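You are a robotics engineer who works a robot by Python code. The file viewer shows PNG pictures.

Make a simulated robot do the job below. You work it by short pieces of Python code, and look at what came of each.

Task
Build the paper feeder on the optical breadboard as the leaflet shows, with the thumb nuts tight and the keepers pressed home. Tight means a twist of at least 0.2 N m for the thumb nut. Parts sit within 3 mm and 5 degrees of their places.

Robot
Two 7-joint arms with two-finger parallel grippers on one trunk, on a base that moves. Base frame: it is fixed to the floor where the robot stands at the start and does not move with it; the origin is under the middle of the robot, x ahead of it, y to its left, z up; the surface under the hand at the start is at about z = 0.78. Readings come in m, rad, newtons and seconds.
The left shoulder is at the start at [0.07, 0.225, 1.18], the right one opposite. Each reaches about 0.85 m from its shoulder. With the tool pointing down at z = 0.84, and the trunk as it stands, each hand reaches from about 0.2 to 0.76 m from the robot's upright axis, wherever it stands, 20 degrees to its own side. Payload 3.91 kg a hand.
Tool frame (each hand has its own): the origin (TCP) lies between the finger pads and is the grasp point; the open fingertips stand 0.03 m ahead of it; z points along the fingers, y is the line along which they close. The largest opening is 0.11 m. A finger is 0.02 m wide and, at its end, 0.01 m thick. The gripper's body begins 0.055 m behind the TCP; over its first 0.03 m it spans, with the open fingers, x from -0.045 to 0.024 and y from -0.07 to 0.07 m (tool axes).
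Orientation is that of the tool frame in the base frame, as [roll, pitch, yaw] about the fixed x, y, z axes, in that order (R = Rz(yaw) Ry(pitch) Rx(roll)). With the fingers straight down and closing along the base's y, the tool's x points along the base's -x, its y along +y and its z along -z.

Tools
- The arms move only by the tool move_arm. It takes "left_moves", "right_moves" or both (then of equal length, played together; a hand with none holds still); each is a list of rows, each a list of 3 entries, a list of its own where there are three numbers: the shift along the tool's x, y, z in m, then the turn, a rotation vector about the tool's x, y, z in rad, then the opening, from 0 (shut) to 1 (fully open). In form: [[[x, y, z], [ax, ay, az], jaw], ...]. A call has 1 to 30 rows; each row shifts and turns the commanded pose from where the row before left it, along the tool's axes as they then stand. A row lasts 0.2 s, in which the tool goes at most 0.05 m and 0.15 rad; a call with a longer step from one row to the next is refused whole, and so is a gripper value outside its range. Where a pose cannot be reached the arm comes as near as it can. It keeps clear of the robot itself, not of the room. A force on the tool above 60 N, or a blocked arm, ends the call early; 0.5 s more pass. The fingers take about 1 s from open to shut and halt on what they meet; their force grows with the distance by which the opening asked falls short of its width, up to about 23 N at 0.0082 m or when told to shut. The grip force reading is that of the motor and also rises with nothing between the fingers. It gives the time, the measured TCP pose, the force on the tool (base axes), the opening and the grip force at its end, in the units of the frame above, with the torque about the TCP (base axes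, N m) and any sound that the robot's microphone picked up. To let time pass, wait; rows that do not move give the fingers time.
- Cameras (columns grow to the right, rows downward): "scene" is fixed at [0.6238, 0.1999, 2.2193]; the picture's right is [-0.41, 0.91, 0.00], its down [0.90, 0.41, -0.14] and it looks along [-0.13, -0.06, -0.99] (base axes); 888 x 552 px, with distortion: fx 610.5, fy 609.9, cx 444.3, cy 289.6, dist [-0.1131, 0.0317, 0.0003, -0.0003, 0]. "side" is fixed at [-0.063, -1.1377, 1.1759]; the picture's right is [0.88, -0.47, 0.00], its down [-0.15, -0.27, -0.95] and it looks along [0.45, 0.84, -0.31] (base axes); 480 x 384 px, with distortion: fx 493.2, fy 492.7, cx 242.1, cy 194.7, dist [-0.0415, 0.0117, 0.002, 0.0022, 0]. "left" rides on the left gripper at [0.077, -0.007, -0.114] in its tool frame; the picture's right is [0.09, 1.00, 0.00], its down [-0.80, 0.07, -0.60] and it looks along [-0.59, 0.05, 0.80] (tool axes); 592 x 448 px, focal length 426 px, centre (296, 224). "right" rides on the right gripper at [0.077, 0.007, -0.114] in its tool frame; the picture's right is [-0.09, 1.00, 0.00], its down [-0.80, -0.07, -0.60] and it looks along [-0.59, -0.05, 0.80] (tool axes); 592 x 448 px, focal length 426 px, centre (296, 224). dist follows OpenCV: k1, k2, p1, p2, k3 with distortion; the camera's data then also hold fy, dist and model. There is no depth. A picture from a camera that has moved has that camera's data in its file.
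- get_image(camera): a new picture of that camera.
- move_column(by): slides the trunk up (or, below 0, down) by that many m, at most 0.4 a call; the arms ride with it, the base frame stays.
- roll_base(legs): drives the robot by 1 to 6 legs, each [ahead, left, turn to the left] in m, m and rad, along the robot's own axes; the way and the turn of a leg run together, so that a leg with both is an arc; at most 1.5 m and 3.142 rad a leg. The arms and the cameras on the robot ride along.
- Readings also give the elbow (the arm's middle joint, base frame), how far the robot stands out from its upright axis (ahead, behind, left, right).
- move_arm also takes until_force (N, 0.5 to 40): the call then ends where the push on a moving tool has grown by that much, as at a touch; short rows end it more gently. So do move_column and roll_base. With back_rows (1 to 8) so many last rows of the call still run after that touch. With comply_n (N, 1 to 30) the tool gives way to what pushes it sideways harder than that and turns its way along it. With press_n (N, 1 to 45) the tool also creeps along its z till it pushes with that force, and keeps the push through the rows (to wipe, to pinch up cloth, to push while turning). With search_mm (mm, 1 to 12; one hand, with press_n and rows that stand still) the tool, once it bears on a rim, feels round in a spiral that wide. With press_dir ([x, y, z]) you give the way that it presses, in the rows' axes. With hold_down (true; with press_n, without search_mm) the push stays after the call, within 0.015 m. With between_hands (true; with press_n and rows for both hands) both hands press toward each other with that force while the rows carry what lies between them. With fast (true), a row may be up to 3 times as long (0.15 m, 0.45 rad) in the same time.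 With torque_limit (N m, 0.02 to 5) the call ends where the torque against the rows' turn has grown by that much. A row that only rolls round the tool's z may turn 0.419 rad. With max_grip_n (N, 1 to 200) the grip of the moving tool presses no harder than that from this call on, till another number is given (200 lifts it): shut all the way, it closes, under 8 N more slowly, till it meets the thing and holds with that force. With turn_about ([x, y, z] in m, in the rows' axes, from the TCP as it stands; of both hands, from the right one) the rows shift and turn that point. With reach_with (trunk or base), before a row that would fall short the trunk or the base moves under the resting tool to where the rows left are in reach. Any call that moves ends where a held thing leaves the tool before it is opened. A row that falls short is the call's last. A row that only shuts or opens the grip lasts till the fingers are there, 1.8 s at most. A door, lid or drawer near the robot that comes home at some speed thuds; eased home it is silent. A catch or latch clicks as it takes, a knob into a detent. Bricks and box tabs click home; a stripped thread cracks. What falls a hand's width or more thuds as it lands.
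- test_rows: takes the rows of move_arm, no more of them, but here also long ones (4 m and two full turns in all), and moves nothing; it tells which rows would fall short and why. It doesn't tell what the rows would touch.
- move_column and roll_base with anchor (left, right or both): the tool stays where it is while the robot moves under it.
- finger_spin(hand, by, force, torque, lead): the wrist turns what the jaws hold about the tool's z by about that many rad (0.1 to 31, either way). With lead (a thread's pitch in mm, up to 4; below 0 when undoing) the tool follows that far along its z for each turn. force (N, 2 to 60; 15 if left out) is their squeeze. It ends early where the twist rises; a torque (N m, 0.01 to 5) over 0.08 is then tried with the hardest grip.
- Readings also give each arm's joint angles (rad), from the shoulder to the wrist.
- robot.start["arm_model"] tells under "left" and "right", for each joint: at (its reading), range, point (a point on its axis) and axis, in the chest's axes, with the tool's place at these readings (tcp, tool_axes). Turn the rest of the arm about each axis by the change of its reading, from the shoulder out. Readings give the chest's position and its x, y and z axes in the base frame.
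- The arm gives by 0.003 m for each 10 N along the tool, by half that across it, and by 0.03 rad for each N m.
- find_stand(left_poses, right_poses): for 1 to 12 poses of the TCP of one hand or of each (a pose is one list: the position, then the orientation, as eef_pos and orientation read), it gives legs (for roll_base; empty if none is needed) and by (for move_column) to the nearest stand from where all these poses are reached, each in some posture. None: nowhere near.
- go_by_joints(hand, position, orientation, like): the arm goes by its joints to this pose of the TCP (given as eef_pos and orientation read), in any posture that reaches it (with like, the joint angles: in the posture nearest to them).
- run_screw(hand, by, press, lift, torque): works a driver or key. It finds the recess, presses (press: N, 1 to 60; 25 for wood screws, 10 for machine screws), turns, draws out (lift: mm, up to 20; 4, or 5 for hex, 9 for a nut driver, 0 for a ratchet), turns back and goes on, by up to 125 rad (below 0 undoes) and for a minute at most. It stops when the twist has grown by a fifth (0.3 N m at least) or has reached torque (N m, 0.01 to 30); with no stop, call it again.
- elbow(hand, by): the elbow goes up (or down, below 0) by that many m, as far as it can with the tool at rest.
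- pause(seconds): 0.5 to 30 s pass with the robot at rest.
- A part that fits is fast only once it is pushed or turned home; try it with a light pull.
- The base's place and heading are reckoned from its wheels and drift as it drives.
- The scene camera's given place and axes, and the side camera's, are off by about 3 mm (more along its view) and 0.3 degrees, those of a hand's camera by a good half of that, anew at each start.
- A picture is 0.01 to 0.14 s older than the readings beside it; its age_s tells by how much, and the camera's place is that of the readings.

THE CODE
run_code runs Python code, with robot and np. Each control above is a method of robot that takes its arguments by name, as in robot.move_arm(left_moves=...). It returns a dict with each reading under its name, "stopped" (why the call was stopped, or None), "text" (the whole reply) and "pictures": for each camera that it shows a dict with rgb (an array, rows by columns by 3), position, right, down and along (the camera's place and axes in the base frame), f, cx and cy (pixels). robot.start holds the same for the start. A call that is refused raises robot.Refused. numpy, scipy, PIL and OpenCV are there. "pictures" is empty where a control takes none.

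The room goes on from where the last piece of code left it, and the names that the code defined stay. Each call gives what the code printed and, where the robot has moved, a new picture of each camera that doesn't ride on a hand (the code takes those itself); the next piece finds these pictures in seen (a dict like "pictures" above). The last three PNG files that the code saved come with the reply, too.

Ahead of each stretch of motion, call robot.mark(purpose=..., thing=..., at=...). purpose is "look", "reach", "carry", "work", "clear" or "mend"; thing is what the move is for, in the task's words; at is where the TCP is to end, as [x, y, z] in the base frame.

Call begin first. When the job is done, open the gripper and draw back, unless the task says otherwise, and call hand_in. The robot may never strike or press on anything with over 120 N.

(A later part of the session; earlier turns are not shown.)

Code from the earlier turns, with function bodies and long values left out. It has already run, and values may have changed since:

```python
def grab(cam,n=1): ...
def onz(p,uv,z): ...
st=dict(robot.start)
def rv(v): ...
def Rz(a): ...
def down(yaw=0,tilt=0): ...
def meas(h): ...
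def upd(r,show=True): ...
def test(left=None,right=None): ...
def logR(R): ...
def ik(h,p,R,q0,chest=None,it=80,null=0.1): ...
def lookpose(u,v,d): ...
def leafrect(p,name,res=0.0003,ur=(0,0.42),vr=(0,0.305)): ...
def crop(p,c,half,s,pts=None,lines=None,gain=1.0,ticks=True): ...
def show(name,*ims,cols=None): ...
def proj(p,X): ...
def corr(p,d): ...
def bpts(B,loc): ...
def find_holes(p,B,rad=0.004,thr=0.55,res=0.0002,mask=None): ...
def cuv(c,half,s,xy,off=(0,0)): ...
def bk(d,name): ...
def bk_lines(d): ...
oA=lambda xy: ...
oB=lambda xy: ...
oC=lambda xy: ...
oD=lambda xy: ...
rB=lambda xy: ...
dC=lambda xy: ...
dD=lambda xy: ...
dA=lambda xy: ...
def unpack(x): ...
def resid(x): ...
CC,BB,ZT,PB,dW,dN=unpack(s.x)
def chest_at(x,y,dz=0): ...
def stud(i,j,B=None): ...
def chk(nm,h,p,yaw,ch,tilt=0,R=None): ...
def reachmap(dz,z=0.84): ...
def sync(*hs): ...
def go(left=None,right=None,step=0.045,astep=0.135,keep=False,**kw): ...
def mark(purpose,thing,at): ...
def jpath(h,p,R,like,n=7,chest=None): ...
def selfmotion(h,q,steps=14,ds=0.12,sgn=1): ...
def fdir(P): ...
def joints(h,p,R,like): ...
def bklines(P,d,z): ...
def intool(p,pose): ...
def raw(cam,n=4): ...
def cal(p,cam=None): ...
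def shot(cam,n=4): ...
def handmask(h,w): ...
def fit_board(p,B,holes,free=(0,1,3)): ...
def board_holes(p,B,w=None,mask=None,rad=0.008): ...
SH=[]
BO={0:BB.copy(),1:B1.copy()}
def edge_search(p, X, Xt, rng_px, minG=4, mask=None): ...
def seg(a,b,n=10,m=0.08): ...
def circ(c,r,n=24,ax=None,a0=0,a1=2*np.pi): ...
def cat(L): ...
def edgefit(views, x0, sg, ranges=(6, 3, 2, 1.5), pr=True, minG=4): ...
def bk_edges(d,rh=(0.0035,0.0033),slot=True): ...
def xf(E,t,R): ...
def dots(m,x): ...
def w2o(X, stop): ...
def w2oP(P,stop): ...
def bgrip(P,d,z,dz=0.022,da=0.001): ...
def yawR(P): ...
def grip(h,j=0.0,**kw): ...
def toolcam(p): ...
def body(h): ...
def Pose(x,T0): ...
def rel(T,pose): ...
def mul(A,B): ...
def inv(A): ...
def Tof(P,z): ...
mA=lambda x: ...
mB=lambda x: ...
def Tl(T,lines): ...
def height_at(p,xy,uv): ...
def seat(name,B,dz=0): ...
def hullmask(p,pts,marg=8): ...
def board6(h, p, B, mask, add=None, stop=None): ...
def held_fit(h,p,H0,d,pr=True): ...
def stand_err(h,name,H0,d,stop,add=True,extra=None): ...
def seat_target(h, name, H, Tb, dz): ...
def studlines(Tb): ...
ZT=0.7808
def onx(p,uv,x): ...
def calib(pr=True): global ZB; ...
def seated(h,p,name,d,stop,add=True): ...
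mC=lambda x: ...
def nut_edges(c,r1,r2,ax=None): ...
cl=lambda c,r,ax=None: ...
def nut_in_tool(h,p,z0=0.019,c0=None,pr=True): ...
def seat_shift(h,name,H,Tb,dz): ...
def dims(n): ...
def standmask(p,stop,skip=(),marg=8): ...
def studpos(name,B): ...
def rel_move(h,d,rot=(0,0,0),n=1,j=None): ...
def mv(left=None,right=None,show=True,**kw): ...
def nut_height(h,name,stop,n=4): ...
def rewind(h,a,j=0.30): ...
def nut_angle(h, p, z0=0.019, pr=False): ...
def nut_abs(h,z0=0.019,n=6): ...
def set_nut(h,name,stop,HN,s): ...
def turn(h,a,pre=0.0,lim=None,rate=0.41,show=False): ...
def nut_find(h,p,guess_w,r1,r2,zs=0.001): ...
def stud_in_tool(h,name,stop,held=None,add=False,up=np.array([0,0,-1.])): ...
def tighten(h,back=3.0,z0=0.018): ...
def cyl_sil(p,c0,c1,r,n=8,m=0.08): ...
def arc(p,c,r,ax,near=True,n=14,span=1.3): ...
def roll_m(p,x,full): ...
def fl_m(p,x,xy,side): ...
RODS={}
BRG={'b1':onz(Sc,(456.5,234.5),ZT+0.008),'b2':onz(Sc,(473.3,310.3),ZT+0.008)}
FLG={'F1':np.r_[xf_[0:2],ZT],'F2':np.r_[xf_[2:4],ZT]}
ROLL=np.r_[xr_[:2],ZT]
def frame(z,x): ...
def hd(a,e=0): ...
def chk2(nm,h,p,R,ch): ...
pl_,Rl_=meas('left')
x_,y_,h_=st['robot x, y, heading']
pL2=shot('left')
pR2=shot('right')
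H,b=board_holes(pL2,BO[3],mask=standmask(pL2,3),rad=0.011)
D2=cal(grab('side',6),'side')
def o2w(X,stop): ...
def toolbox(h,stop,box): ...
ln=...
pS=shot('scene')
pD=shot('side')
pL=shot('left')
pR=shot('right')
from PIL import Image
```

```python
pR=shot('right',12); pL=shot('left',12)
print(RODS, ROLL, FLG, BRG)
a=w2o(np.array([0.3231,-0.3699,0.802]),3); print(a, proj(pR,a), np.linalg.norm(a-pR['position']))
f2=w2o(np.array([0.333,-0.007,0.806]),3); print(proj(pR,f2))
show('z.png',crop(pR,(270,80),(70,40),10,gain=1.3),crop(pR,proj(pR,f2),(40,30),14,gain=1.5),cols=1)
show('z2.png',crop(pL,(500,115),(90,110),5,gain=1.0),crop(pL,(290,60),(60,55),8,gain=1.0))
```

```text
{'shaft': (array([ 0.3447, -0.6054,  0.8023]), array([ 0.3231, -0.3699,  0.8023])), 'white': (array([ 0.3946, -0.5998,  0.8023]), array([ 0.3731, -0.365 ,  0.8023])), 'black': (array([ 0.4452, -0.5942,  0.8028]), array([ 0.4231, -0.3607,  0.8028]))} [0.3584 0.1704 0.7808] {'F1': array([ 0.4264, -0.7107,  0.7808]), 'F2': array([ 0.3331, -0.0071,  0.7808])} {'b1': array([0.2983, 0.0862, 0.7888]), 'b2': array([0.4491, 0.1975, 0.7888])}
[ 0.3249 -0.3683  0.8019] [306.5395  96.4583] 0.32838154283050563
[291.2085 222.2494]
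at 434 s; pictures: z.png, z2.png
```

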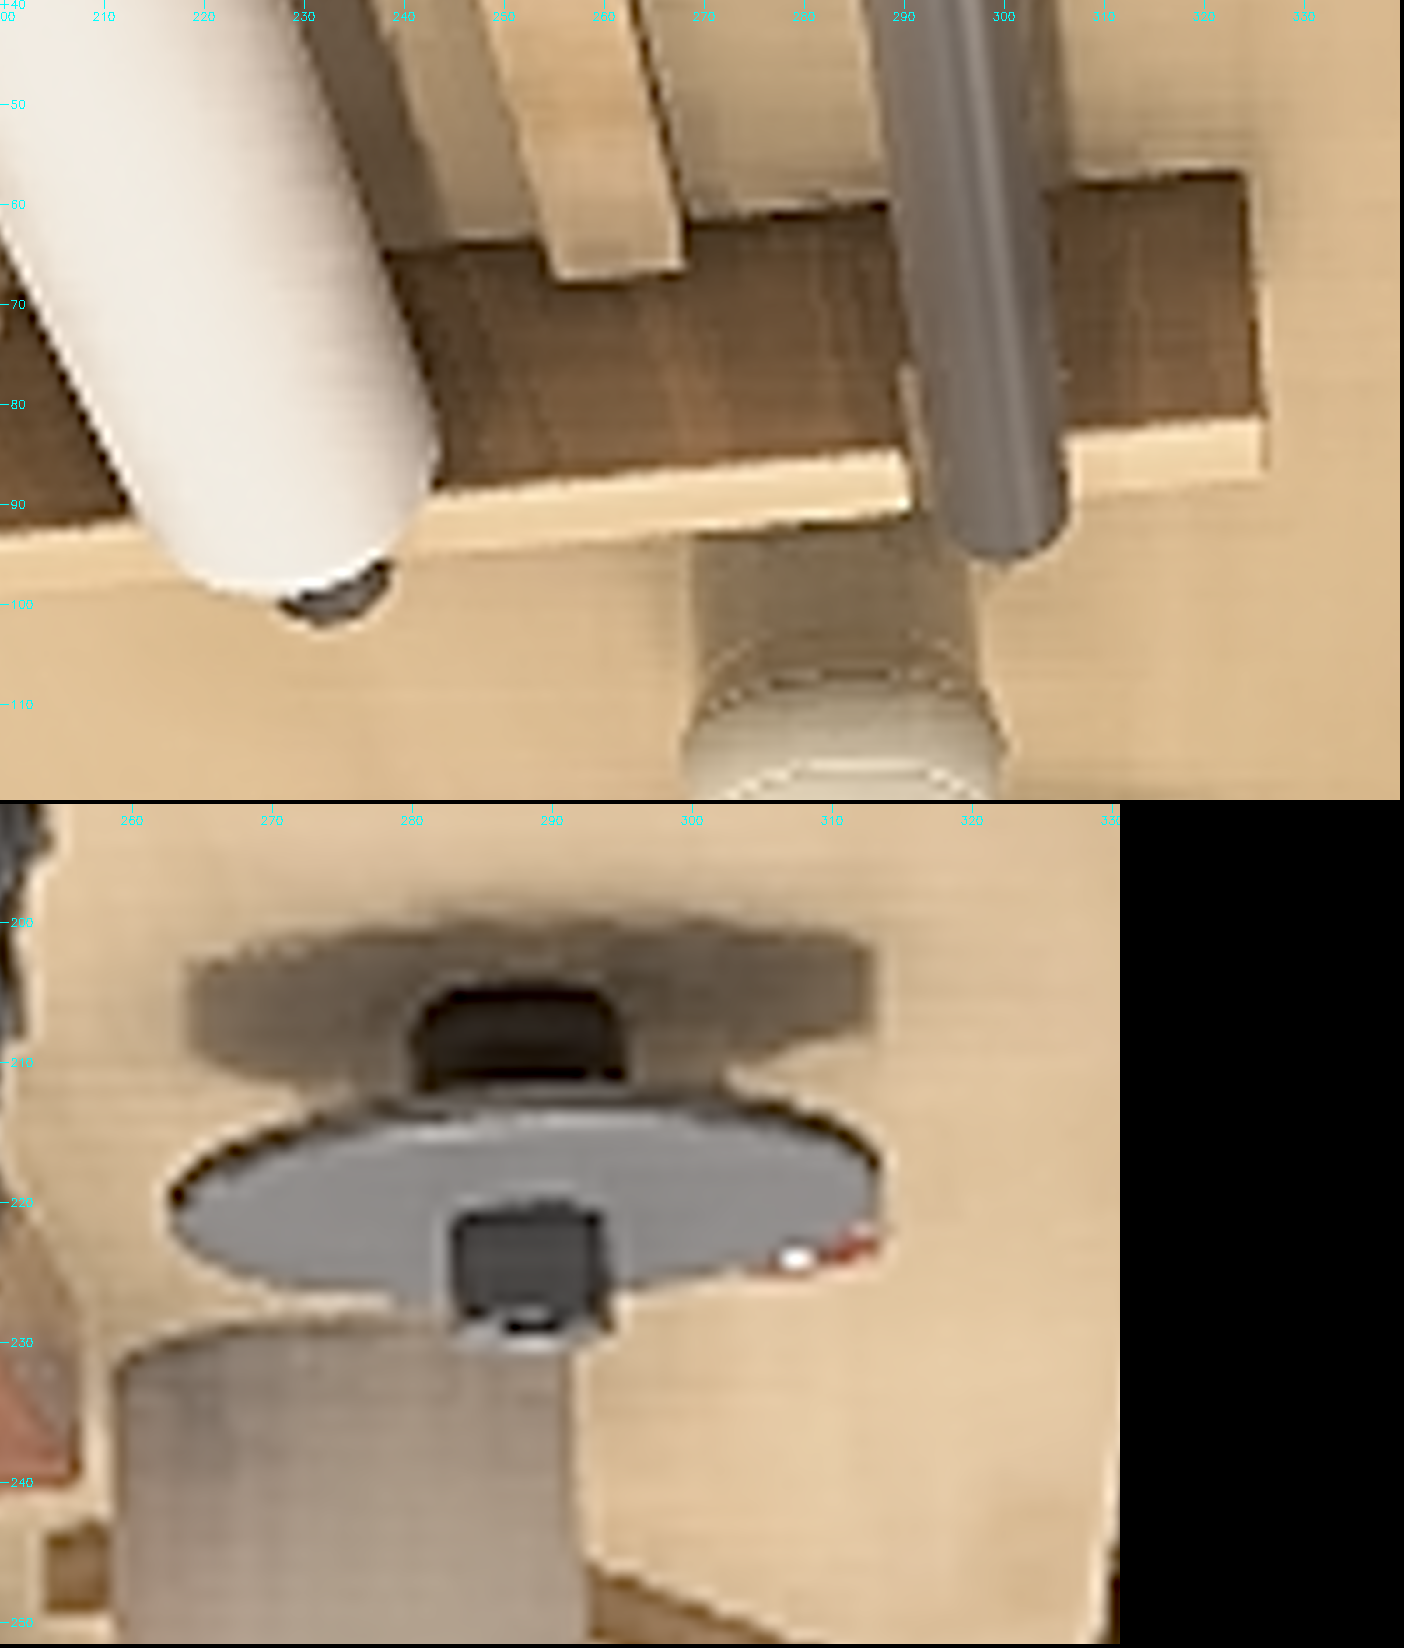

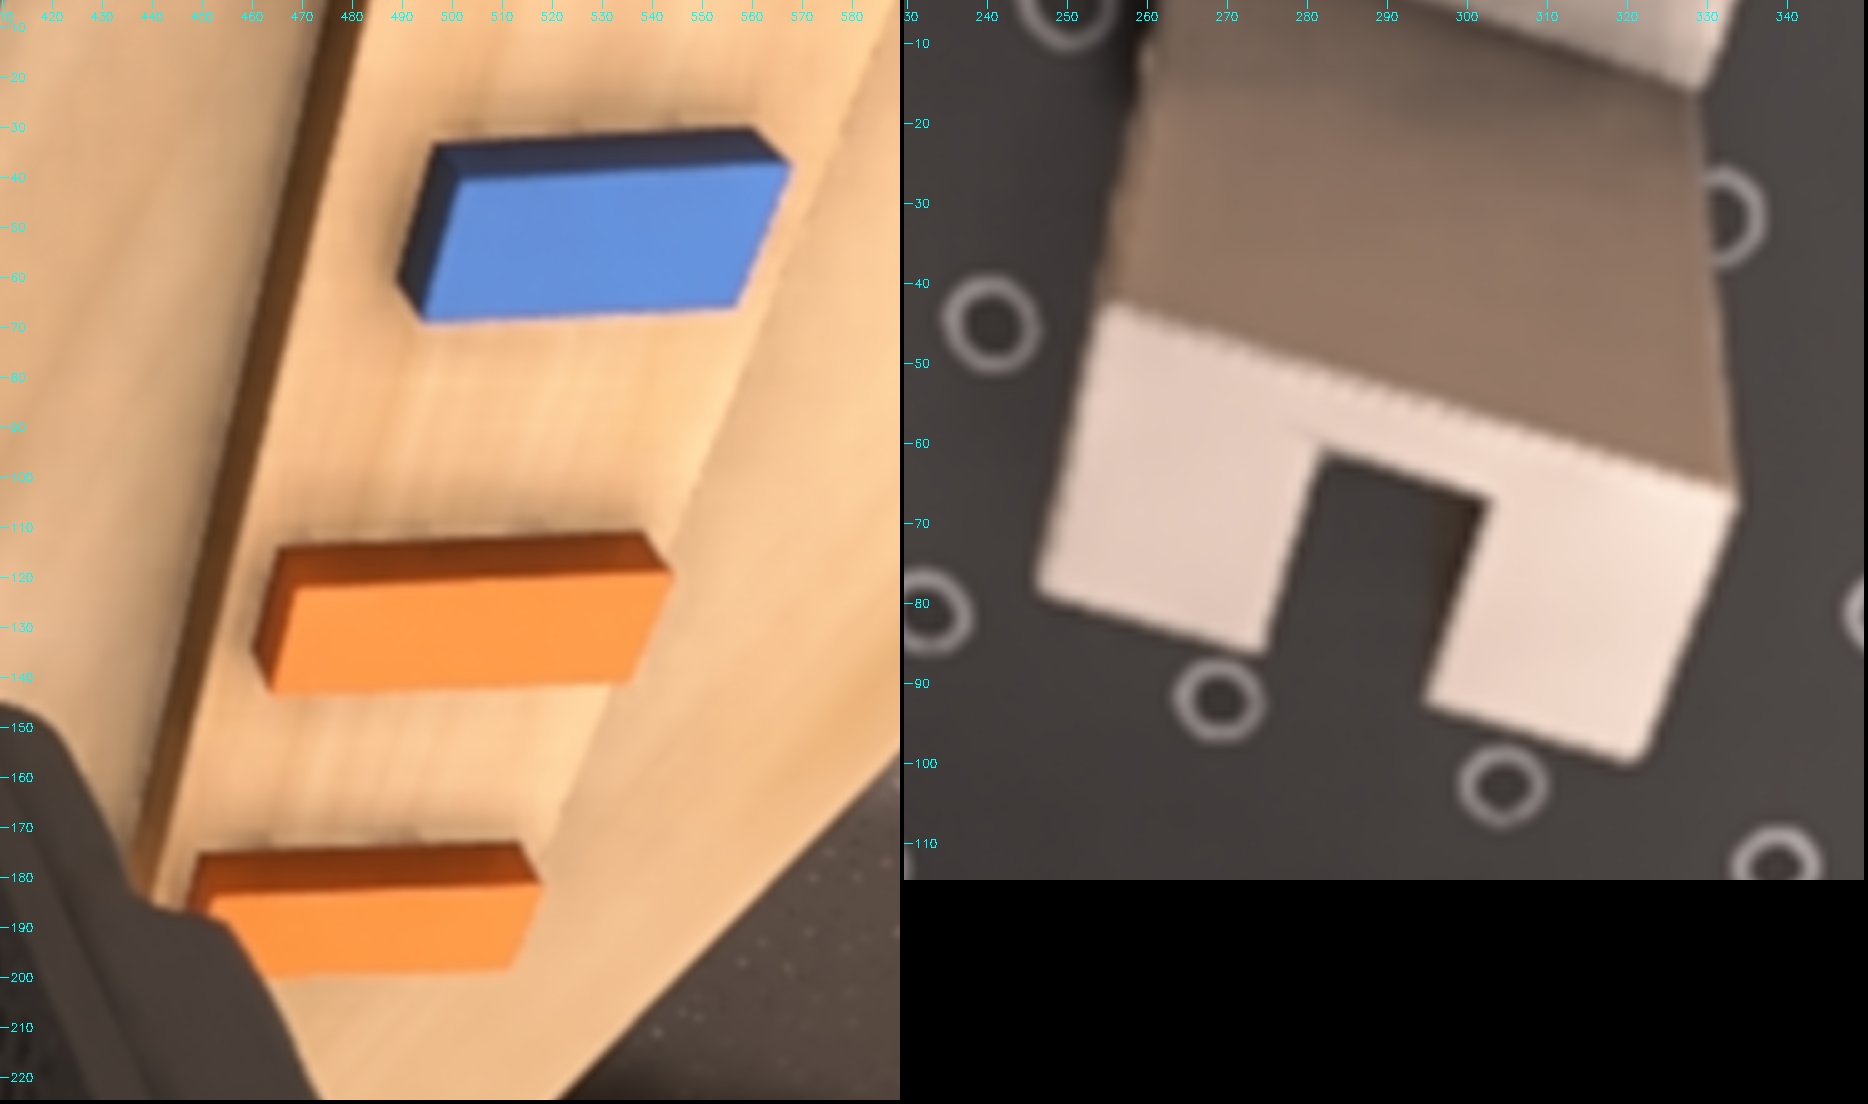

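```python
KEEP_L=pL; RACK_R=pR
A0,A1=[w2o(x,3) for x in RODS['shaft']]
def rod_m(p,r=0.005,z=None):
    def m(x):
        a=np.array([x[0],A0[1],x[2]]);b=np.array([x[1],x[3],x[2]])
        L=cyl_sil(p,a+(b-a)*0.45,b,x[4],n=30,m=0.03)
        ax=(b-a)/np.linalg.norm(b-a)
        # far half of the end circle
        X,Xt=circ(b,x[4],24,ax); k=(X[:,2]>b[2]+0.001); L.append((X[k],Xt[k]))
        return cat(L)
    return m
x0=[A0[0]-0.005,A1[0]-0.005,0.8019,A1[1]-0.008,0.005]
xs=edgefit([(pR,rod_m(pR),body('right'))],x0,[0.01,0.01,0.0003,0.02,0.0005],ranges=(4,3,2,1.5))
print(xs, np.degrees(np.arctan2(xs[3]-A0[1],xs[1]-xs[0])))
# end bar corners
for nm,uv,z in [('bar foot',(324,57),ZT),('bar foot2',(245,63.5),ZT)]:
    print(nm,onz(pR,uv,z))
X=onz(pR,(324,57),ZT)
for hh in (0.018,0.02,0.022,0.024): print(hh,proj(pR,X+[0,0,hh]))
show('z.png',crop(pR,(270,55),(80,55),9,pts=list(rod_m(pR)(xs)[0]),gain=1.3))
print(w2o(ROLL,3))
```

```text
edges [28] med |r| 0.33 px sd [0.84 0.18 0.3  0.65 0.13]
[ 0.3329  0.3206  0.8019 -0.38    0.005 ] 93.13438473551406
bar foot [ 0.3116 -0.3845  0.7808]
bar foot2 [ 0.3683 -0.381   0.7808]
0.018 [325.9464  79.3774]
0.02 [326.1661  81.9034]
0.022 [326.3865  84.4375]
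0.024 [326.6076  86.9796]
[0.3607 0.172  0.7807]
at 434 s; pictures: z.png
```

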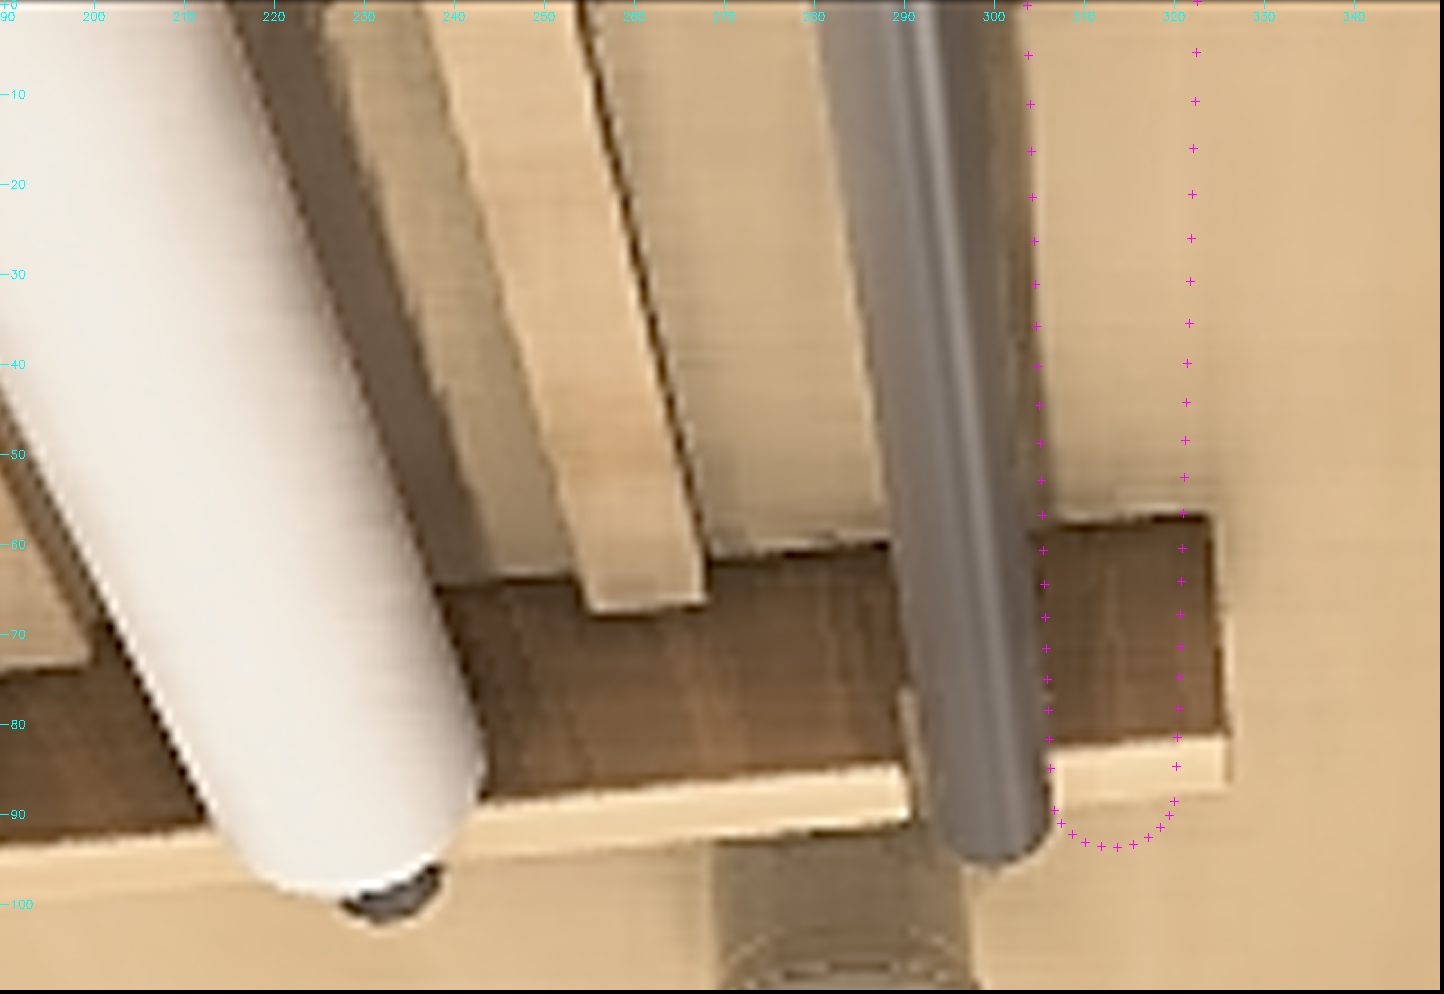

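```python
x0=[A0[0]+0.004,A1[0]+0.004,0.8005,A1[1]-0.008,0.005]
xs=edgefit([(pR,rod_m(pR),body('right'))],x0,[0.01,0.01,0.0003,0.02,0.0005],ranges=(3,2,1.5))
print(xs, np.degrees(np.arctan2(xs[3]-A0[1],xs[1]-xs[0])))
show('z.png',crop(pR,(270,55),(80,55),9,pts=list(rod_m(pR)(xs)[0]),gain=1.3))
rc0=w2o(ROLL,3)+[0,0,0.09]
RLs=frame([0,-1,0],[0,0,1])
print(RLs)
sync()
pl,Rl=meas('left')
pre=rc0+[0,0.10,0.01]
q=jpath('left',pre,RLs,[0.64,1.21,-1.59,1.72,0.02,1.06,-2.51],n=9)
```

```text
edges [51] med |r| 0.18 px sd [0.32 0.09 0.3  0.54 0.05]
[ 0.3502  0.3299  0.8005 -0.3756  0.0049] 95.07218625768036
[[ 0. -1.  0.]
 [ 0.  0. -1.]
 [ 1.  0.  0.]]
[ 0.7   1.24 -1.81  1.39  0.53  1.42 -2.14] 0.0 margin 0.59
  [0.488 0.352 0.961] z [-0.04  0.17 -0.99] x [ 0.25 -0.95 -0.17] wrist [0.49 0.32 1.15] el [0.27 0.46 1.31]
  [0.486 0.3   0.913] z [-0.06 -0.14 -0.99] x [ 0.31 -0.95  0.11] wrist [0.5  0.33 1.1 ] el [0.27 0.46 1.28]
  [0.485 0.255 0.883] z [-0.05 -0.42 -0.91] x [ 0.35 -0.86  0.37] wrist [0.5  0.33 1.06] el [0.26 0.47 1.26]
  [0.483 0.225 0.869] z [-0.02 -0.64 -0.77] x [ 0.37 -0.72  0.59] wrist [0.49 0.35 1.01] el [0.25 0.47 1.24]
  [0.477 0.21  0.864] z [ 0.02 -0.81 -0.59] x [ 0.36 -0.54  0.76] wrist [0.47 0.36 0.98] el [0.24 0.48 1.22]
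  [0.465 0.21  0.866] z [ 0.06 -0.91 -0.41] x [ 0.31 -0.37  0.87] wrist [0.45 0.38 0.94] el [0.22 0.48 1.2 ]
  [0.442 0.223 0.871] z [ 0.08 -0.97 -0.24] x [ 0.23 -0.21  0.95] wrist [0.43 0.41 0.92] el [0.21 0.48 1.19]
  [0.407 0.245 0.876] z [ 0.06 -0.99 -0.1 ] x [ 0.12 -0.09  0.99] wrist [0.4  0.43 0.89] el [0.19 0.49 1.18]
  [0.361 0.272 0.881] z [ 0. -1. -0.] x [0. 0. 1.] wrist [0.36 0.46 0.88] el [0.17 0.49 1.17]
at 434 s; pictures: z.png
```

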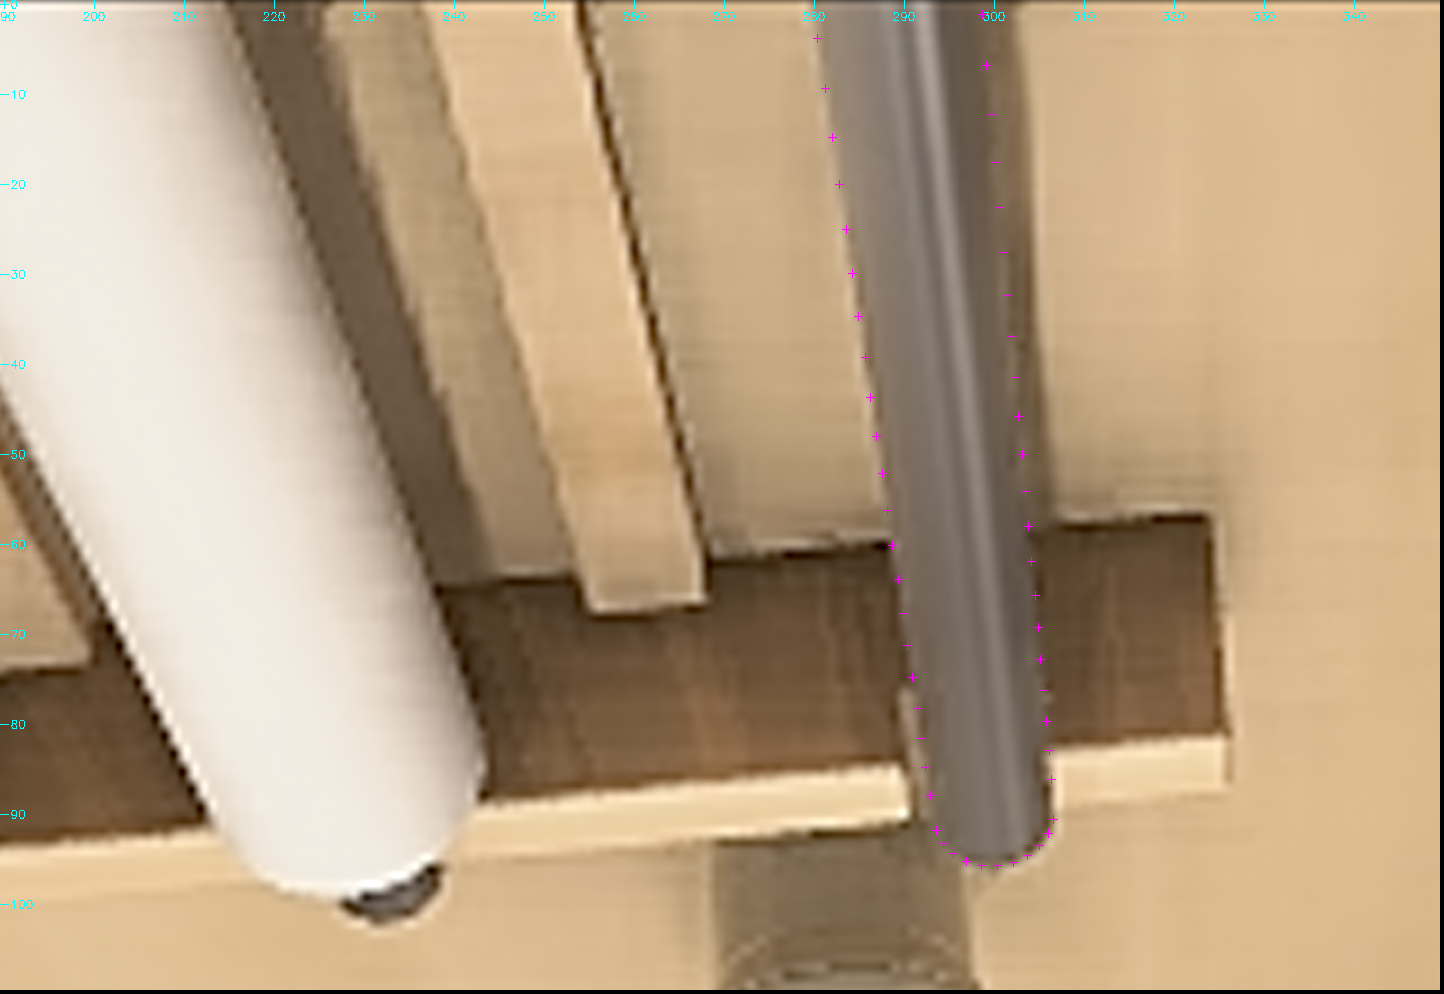

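```python
SD=hd(95.07); SF=np.array([0.3299,-0.3756,0.8005]); LS=0.235
OFFS=0.028
G=SF-SD*(LS/2+OFFS); RS=down(95.07,40); TS=G-RS[:,2]*0.020
print(G,TS)
def slerp(Ra,Rb,s): return Ra@rv(logR(Ra.T@Rb)*s)
sync()
pl,Rl=meas('left')
pre=rc0+[0,0.095,0.006]
WLp=[(np.array([0.41,0.31,0.945]),slerp(Rl,RLs,0.55),0.9),(pre,RLs,1.0)]
r=test(left=WLp+[(rc0+[0,-0.02,0],RLs,1.0),(rc0+[0,-0.02,0.04],RLs,1.0),(np.array([0.42,0.12,0.95]),down(-90),1.0)],right=[(TS+[0,0,0.035],RS,0.22),(TS,RS,0.22),(TS+[0,0,0.08],RS,0.22),(np.array([0.42,-0.16,0.95]),down(90,40),0.2),(np.array([0.42,-0.0,0.95]),down(90,40),0.2)])
ch=st['chest position'];print(ch)
chk2('ins','right',np.array([0.42,-0.16,0.98]),down(90,40),ch)
chk2('ins','right',np.array([0.42,0.0,0.98]),down(90,40),ch)
chk2('hold','left',np.array([0.42,0.12,0.95]),down(-90),ch)
```

```text
[ 0.3428 -0.5205  0.8005] [ 0.3439 -0.5333  0.8158]
left hand would fall short: row 9, 10, 11, 12, 13 (row 9: joint 3, 7 at its end (1 is at the shoulder); short by 0.008 m and 0.401 rad; another posture of the arm reaches the last pose; with reach_with the robot looks for a place from which the rows are in reach)
[0.0313, -0.0092, 1.2637]
ins [ 0.42 -0.16  0.98]
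   q [ 1.08  1.25 -1.28  2.1  -0.99  0.27  0.83] margin 0.41 elbow [ 0.2  -0.52  1.22]
   q [ 1.52  1.26 -1.79  2.11 -0.83  0.32  0.89] margin 0.40 elbow [ 0.21 -0.52  1.25]
   q [-0.85  2.18  0.36  2.15 -0.28  0.42  1.09] margin 0.30 elbow [ 0.24 -0.48  1.37]
ins [0.42 0.   0.98]
   q [ 1.51  0.78 -1.8   2.07 -0.69  0.06  1.24] margin 0.45 elbow [ 0.33 -0.43  1.25]
hold [0.42 0.12 0.95]
at 434 s; pictures: scene, side
```

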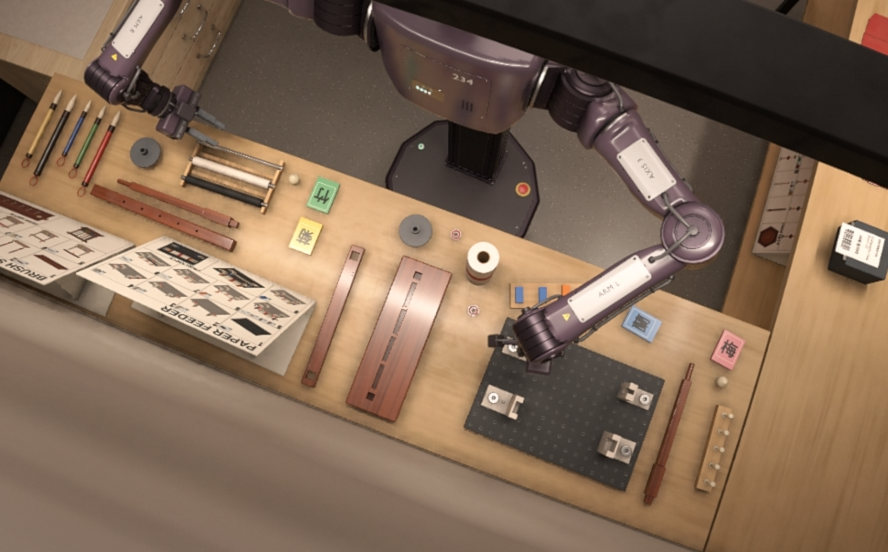

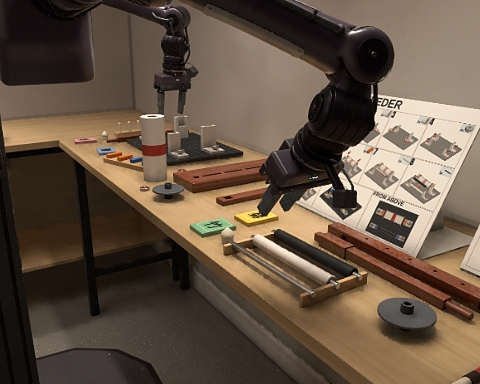

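```python
def marg(h,p,R,ch,seeds):
    best=(-1,None)
    for q0 in seeds:
        q,e,m,_=ik(h,p,R,q0,ch,it=100)
        if e<0.001 and m>best[0]: best=(m,q)
    return best
for z in (0.88,0.91):
  for yaw in (-90,-180,-270):
    print('z',z,'yaw',yaw)
    for x in (0.36,0.42,0.48,0.54):
        print('  x',x,[round(marg('left',np.array([x,y,z]),down(yaw),ch,[[1.7,0.5,-2.0,1.6,-1.2,0.1,2.4+np.radians(yaw)]])[0],2) for y in (0.0,0.05,0.1,0.15,0.2,0.25)])
```

```text
z 0.88 yaw -90
  x 0.36 [np.float64(0.37), np.float64(0.36), np.float64(0.34), np.float64(0.3), np.float64(0.27), np.float64(0.24)]
  x 0.42 [np.float64(0.37), np.float64(0.36), np.float64(0.35), np.float64(0.32), np.float64(0.3), np.float64(0.27)]
  x 0.48 [np.float64(0.36), np.float64(0.36), np.float64(0.35), np.float64(0.33), np.float64(0.32), np.float64(0.3)]
  x 0.54 [np.float64(0.33), np.float64(0.34), np.float64(0.34), np.float64(0.33), np.float64(0.32), np.float64(0.31)]
z 0.88 yaw -180
  x 0.36 [np.float64(0.38), np.float64(0.37), np.float64(0.34), np.float64(0.31), np.float64(0.27), np.float64(0.24)]
  x 0.42 [np.float64(0.37), np.float64(0.37), np.float64(0.35), np.float64(0.32), np.float64(0.3), np.float64(0.27)]
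  x 0.48 [np.float64(0.36), np.float64(0.36), np.float64(0.35), np.float64(0.33), np.float64(0.32), np.float64(0.3)]
  x 0.54 [np.float64(0.33), np.float64(0.34), np.float64(0.34), np.float64(0.34), np.float64(0.32), np.float64(0.31)]
z 0.88 yaw -270
  x 0.36 [np.float64(0.38), np.float64(0.37), np.float64(0.35), np.float64(0.31), np.float64(0.28), np.float64(0.25)]
  x 0.42 [np.float64(0.38), np.float64(0.38), np.float64(0.36), np.float64(0.33), np.float64(0.31), np.float64(0.29)]
  x 0.48 [np.float64(0.37), np.float64(0.38), np.float64(0.37), np.float64(0.35), np.float64(0.34), np.float64(0.32)]
  x 0.54 [np.float64(0.36), np.float64(0.37), np.float64(0.37), np.float64(0.37), np.float64(0.36), np.float64(0.35)]
z 0.91 yaw -90
  x 0.36 [np.float64(0.38), np.float64(0.37), np.float64(0.34), np.float64(0.29), np.float64(0.25), np.float64(0.2)]
  x 0.42 [np.float64(0.38), np.float64(0.37), np.float64(0.34), np.float64(0.31), np.float64(0.28), np.float64(0.24)]
  x 0.48 [np.float64(0.36), np.float64(0.36), np.float64(0.35), np.float64(0.32), np.float64(0.3), np.float64(0.27)]
  x 0.54 [np.float64(0.34), np.float64(0.34), np.float64(0.34), np.float64(0.33), np.float64(0.31), np.float64(0.29)]
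z 0.91 yaw -180
  x 0.36 [np.float64(0.39), np.float64(0.37), np.float64(0.34), np.float64(0.29), np.float64(0.25), np.float64(0.2)]
  x 0.42 [np.float64(0.38), np.float64(0.37), np.float64(0.35), np.float64(0.31), np.float64(0.28), np.float64(0.24)]
  x 0.48 [np.float64(0.37), np.float64(0.36), np.float64(0.35), np.float64(0.33), np.float64(0.3), np.float64(0.27)]
  x 0.54 [np.float64(0.34), np.float64(0.35), np.float64(0.34), np.float64(0.33), np.float64(0.31), np.float64(0.29)]
z 0.91 yaw -270
  x 0.36 [np.float64(0.39), np.float64(0.38), np.float64(0.34), np.float64(0.29), np.float64(0.25), np.float64(0.2)]
  x 0.42 [np.float64(0.39), np.float64(0.38), np.float64(0.35), np.float64(0.32), np.float64(0.29), np.float64(0.25)]
  x 0.48 [np.float64(0.38), np.float64(0.38), np.float64(0.36), np.float64(0.34), np.float64(0.32), np.float64(0.29)]
  x 0.54 [np.float64(0.36), np.float64(0.37), np.float64(0.36), np.float64(0.35), np.float64(0.34), np.float64(0.33)]
at 434 s; pictures: none, as the robot has not moved
```

```python
HOLD=np.array([0.44,0.12,0.90])
def roll_path(az):
    Rg=frame(hd(az),[0,0,1]); d=hd(az)
    yaw0=az-180   # tool-down yaw after the pitch (camera leading)
    W=[(np.array([0.41,0.32,0.945]),slerp(Rl,Rg,0.55),0.9),(rc0-d*0.095+[0,0,0.006],Rg,1.0),(rc0+d*0.02,Rg,1.0),(rc0+d*0.02+[0,0,0.04],Rg,1.0)]
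    top=rc0+d*0.02+[0,0,0.04]
    for s,tl,yw in ((0.35,50,0.1),(0.7,10,0.45),(1,0,1)):
        W.append((top+(HOLD-top)*s,down(yaw0+(-90-yaw0)*yw,-tl),1.0))
    return W,Rg,yaw0
for az in (-90,-70,-55,-40):
    W,Rg,yaw0=roll_path(az); print(az,np.abs(down(yaw0,-90)-Rg).max())
    q,e,m,pts=ik('left',W[2][0],Rg,[0.64,1.0,-1.59,1.72,0.02,0.8,-2.3]);print(np.round(q,2),round(m,2),np.round(pts[5],2))
    sync();test(left=W)
```

```text
-90 2.220446049250313e-16
[ 0.73  1.14 -1.79  1.6   0.21  1.12 -2.42] 0.58 [0.36 0.34 0.87]
every row is in reach
-70 3.885780586188048e-16
[ 0.37  1.2  -1.53  1.72  0.48  0.86 -2.34] 0.66 [0.3  0.33 0.87]
every row is in reach
-55 5.551115123125783e-16
[ 0.16  1.19 -1.43  1.79  0.69  0.65 -2.33] 0.67 [0.26 0.31 0.87]
every row is in reach
-40 2.220446049250313e-16
[-0.02  1.12 -1.32  1.84  0.86  0.46 -2.39] 0.61 [0.23 0.28 0.87]
every row is in reach
at 434 s; pictures: scene, side
```

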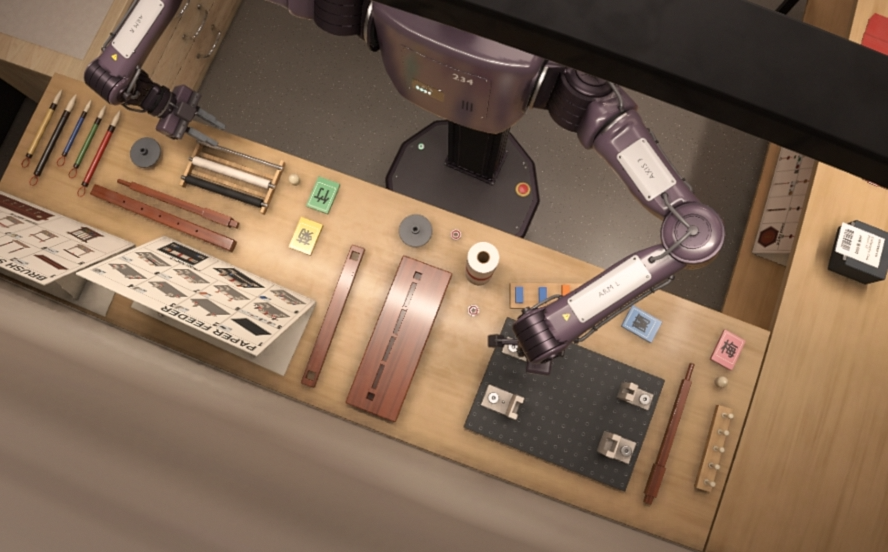

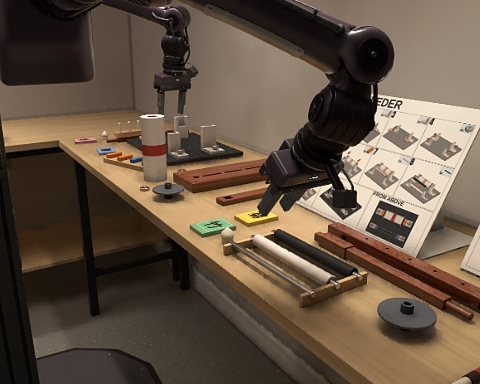

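```python
AZ=-70
W,Rg,yaw0=roll_path(AZ); dA=hd(AZ)
mark('reach','paper roll and shaft',rc0+dA*0.02)
r=go(left=[W[0],(rc0-dA*0.09+[0,0,0.012],Rg,1.0)],right=[(TS+[0,0,0.035],RS,0.22)])
pR=shot('right',8); pL=shot('left',8); pD=shot('side',6)
rcb=w2o(ROLL,3)
ln=[circ(rcb,0.033,40)[0],circ(rcb+[0,0,0.09],0.033,40)[0]]
show('z.png',crop(pL,(296,140),(296,140),1.6,lines=ln),crop(pR,(296,140),(296,140),1.6,lines=[np.array([SF,SF-SD*LS*0.7])]),crop(pD,(150,150),(100,60),4.7),cols=2)
```

```text
t=437.3 stopped=None
  left [0.3303 0.2577 0.8808] err mm [ 0.4  1.1 -1.9] deg [-0.03 -0.16 -0.28] F [0.5, -0.3, 0.8] M [-0.01, 0.02, 0.0] w 0.1098 gf 0.0 q [ 0.76  1.28 -2.18  1.57  1.07  1.   -1.96]
  right [ 0.3418 -0.5291  0.8496] err mm [-2.1  4.2 -1.2] deg [-0.24  0.01 -0.19] F [0.2, -0.2, 0.4] M [0.0, 0.0, 0.0] w 0.024 gf 0.0 q [ 1.48  1.36 -2.3   1.08 -1.06  1.   -0.38]
  > left joints allow a turn about the tool's z of: [1.047, -5.236]
  > right joints allow a turn about the tool's z of: [3.665, -2.618]
at 437 s; pictures: scene, side, z.png
```

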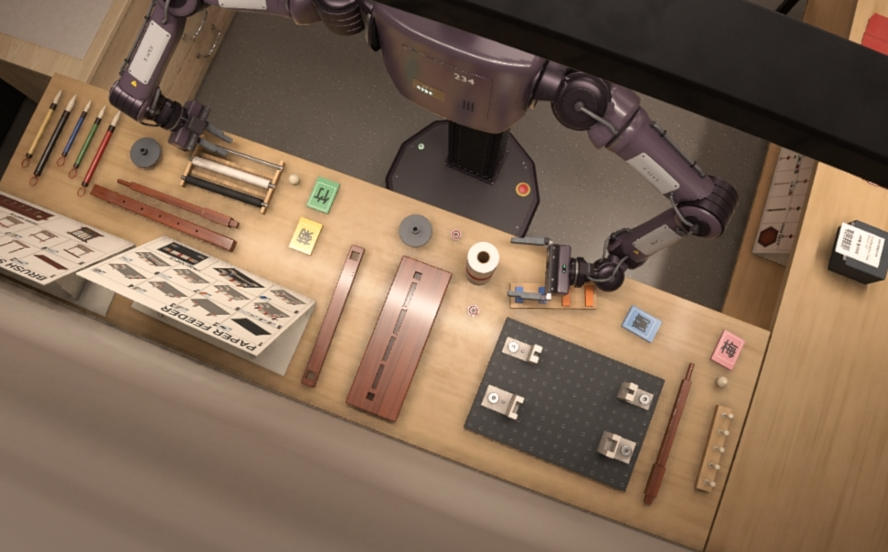

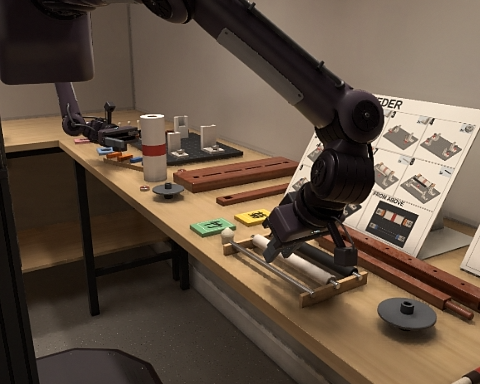

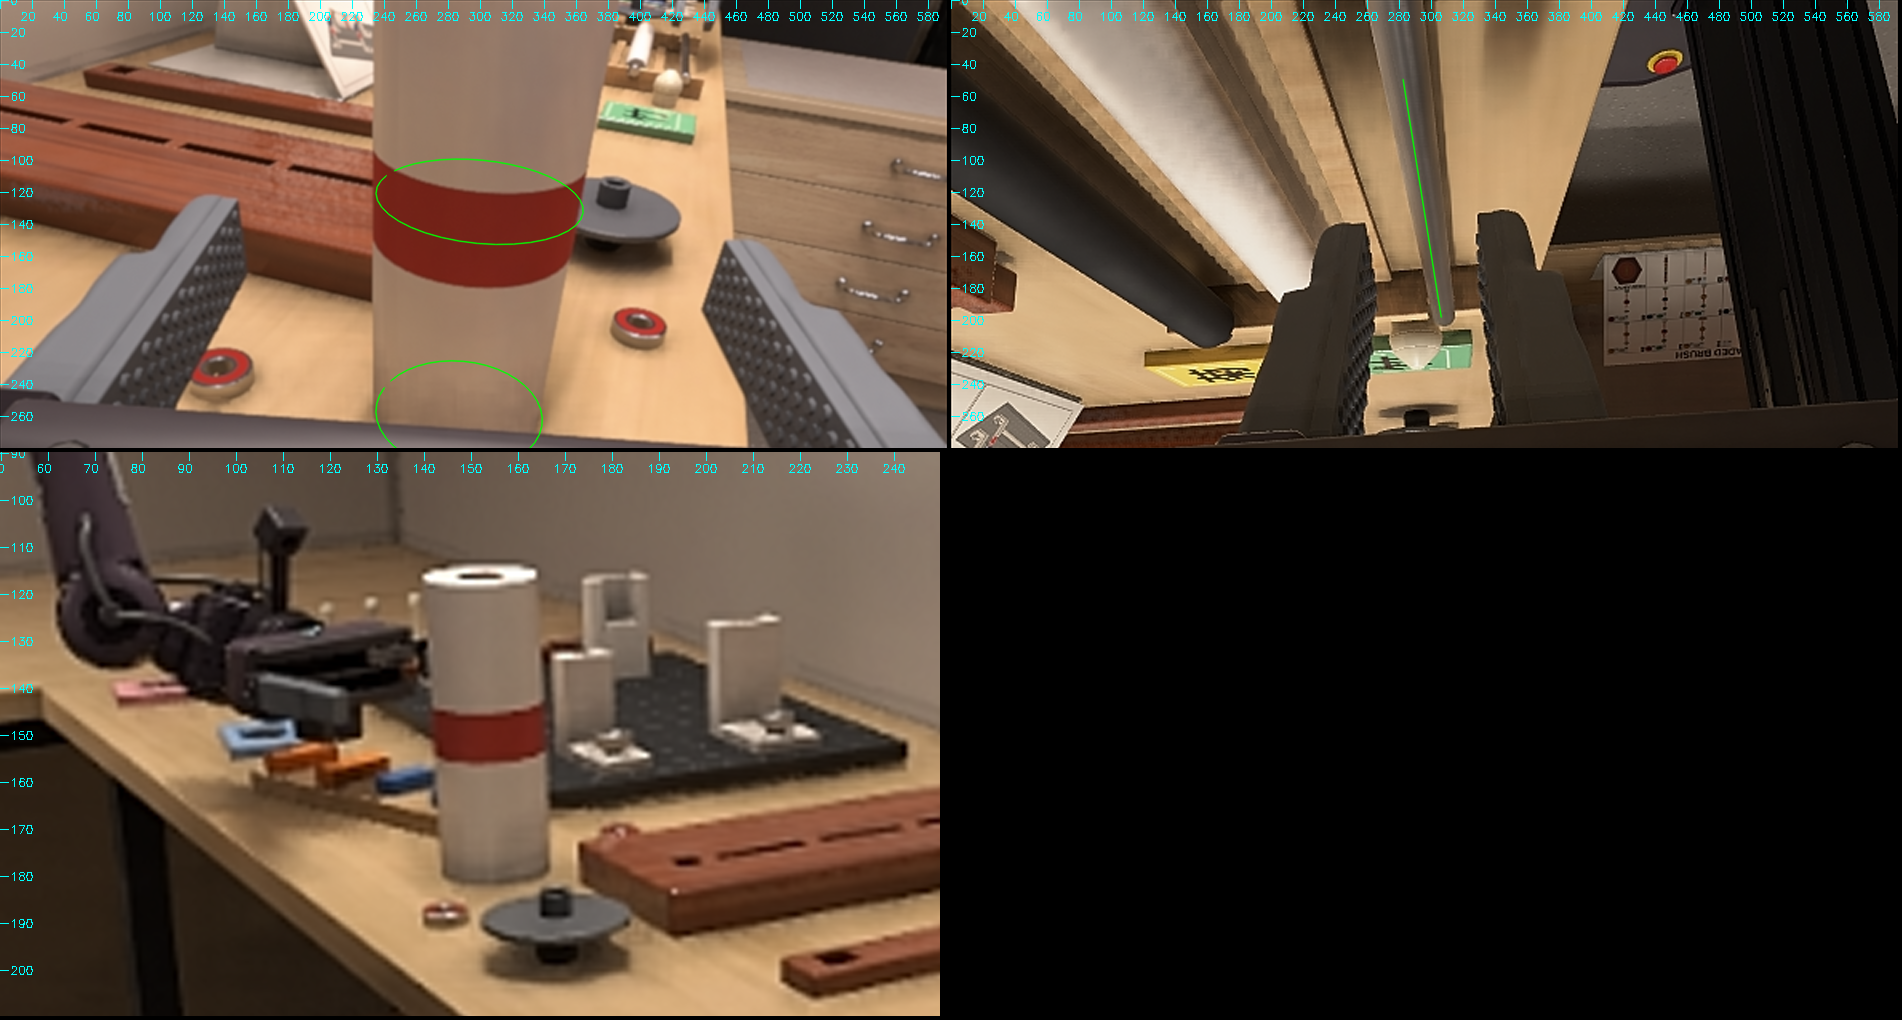

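```python
ROLL_L=pL; SHAFT_R=pR
def roll_mod(p):
    def m(x):
        c=np.array([x[0],x[1],0]);r=x[2]
        L=cyl_sil(p,c+[0,0,0.80],c+[0,0,0.94],r,n=24)
        v=p['position']-c;a=np.arctan2(v[1],v[0])
        for zz in (x[3]-x[4],x[3]+x[4]):
            th=np.linspace(a-1.2,a+1.2,20)[:,None];f=lambda t:c+[0,0,zz]+r*np.c_[np.cos(t),np.sin(t),0*t]
            L.append((f(th),f(th+0.02)))
        return cat(L)
    return m
xro=edgefit([(pL,roll_mod(pL),body('left'))],[rcb[0],rcb[1],0.0335,0.871,0.016],[0.004,0.002,0.001,0.005,0.005],ranges=(5,3,2,1.5))
print(xro)
pR1=RACK_R
def rod_m2(p):
    def m(x):
        a=np.array([x[0],A0[1],x[2]]);b=np.array([x[1],x[3],x[2]])
        L=cyl_sil(p,a+(b-a)*0.25,b,x[4],n=40,m=0.03)
        ax=(b-a)/np.linalg.norm(b-a)
        X,Xt=circ(b,x[4],24,ax); k=(X[:,2]>b[2]+0.001); L.append((X[k],Xt[k]))
        return cat(L)
    return m
xs2=edgefit([(pR,rod_m2(pR),body('right'))],xs,[0.01,0.01,0.003,0.005,0.0001],ranges=(5,3,2,1.5))
print(xs,xs2,np.degrees(np.arctan2(xs2[3]-A0[1],xs2[1]-xs2[0])))
show('z.png',crop(pL,(296,140),(120,140),3.5,pts=list(roll_mod(pL)(xro)[0])),crop(pR,(296,110),(60,110),4.5,pts=list(rod_m2(pR)(xs2)[0])))
show('z2.png',crop(pL,(138,233),(26,22),16),crop(pL,(399,204),(26,22),16),crop(pL,(392,135),(40,30),14,gain=1.3),cols=2)
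```

```text
edges [83] med |r| 0.16 px sd [0.61 1.95 0.33 0.85 0.15]
[0.362  0.1718 0.0329 0.8708 0.0147]
edges [91] med |r| 0.18 px sd [0.12 0.27 1.25 4.   0.07]
[ 0.3502  0.3299  0.8005 -0.3756  0.0049] [ 0.3496  0.3288  0.8002 -0.3771  0.0049] 95.2414073321667
at 437 s; pictures: z.png, z2.png
```

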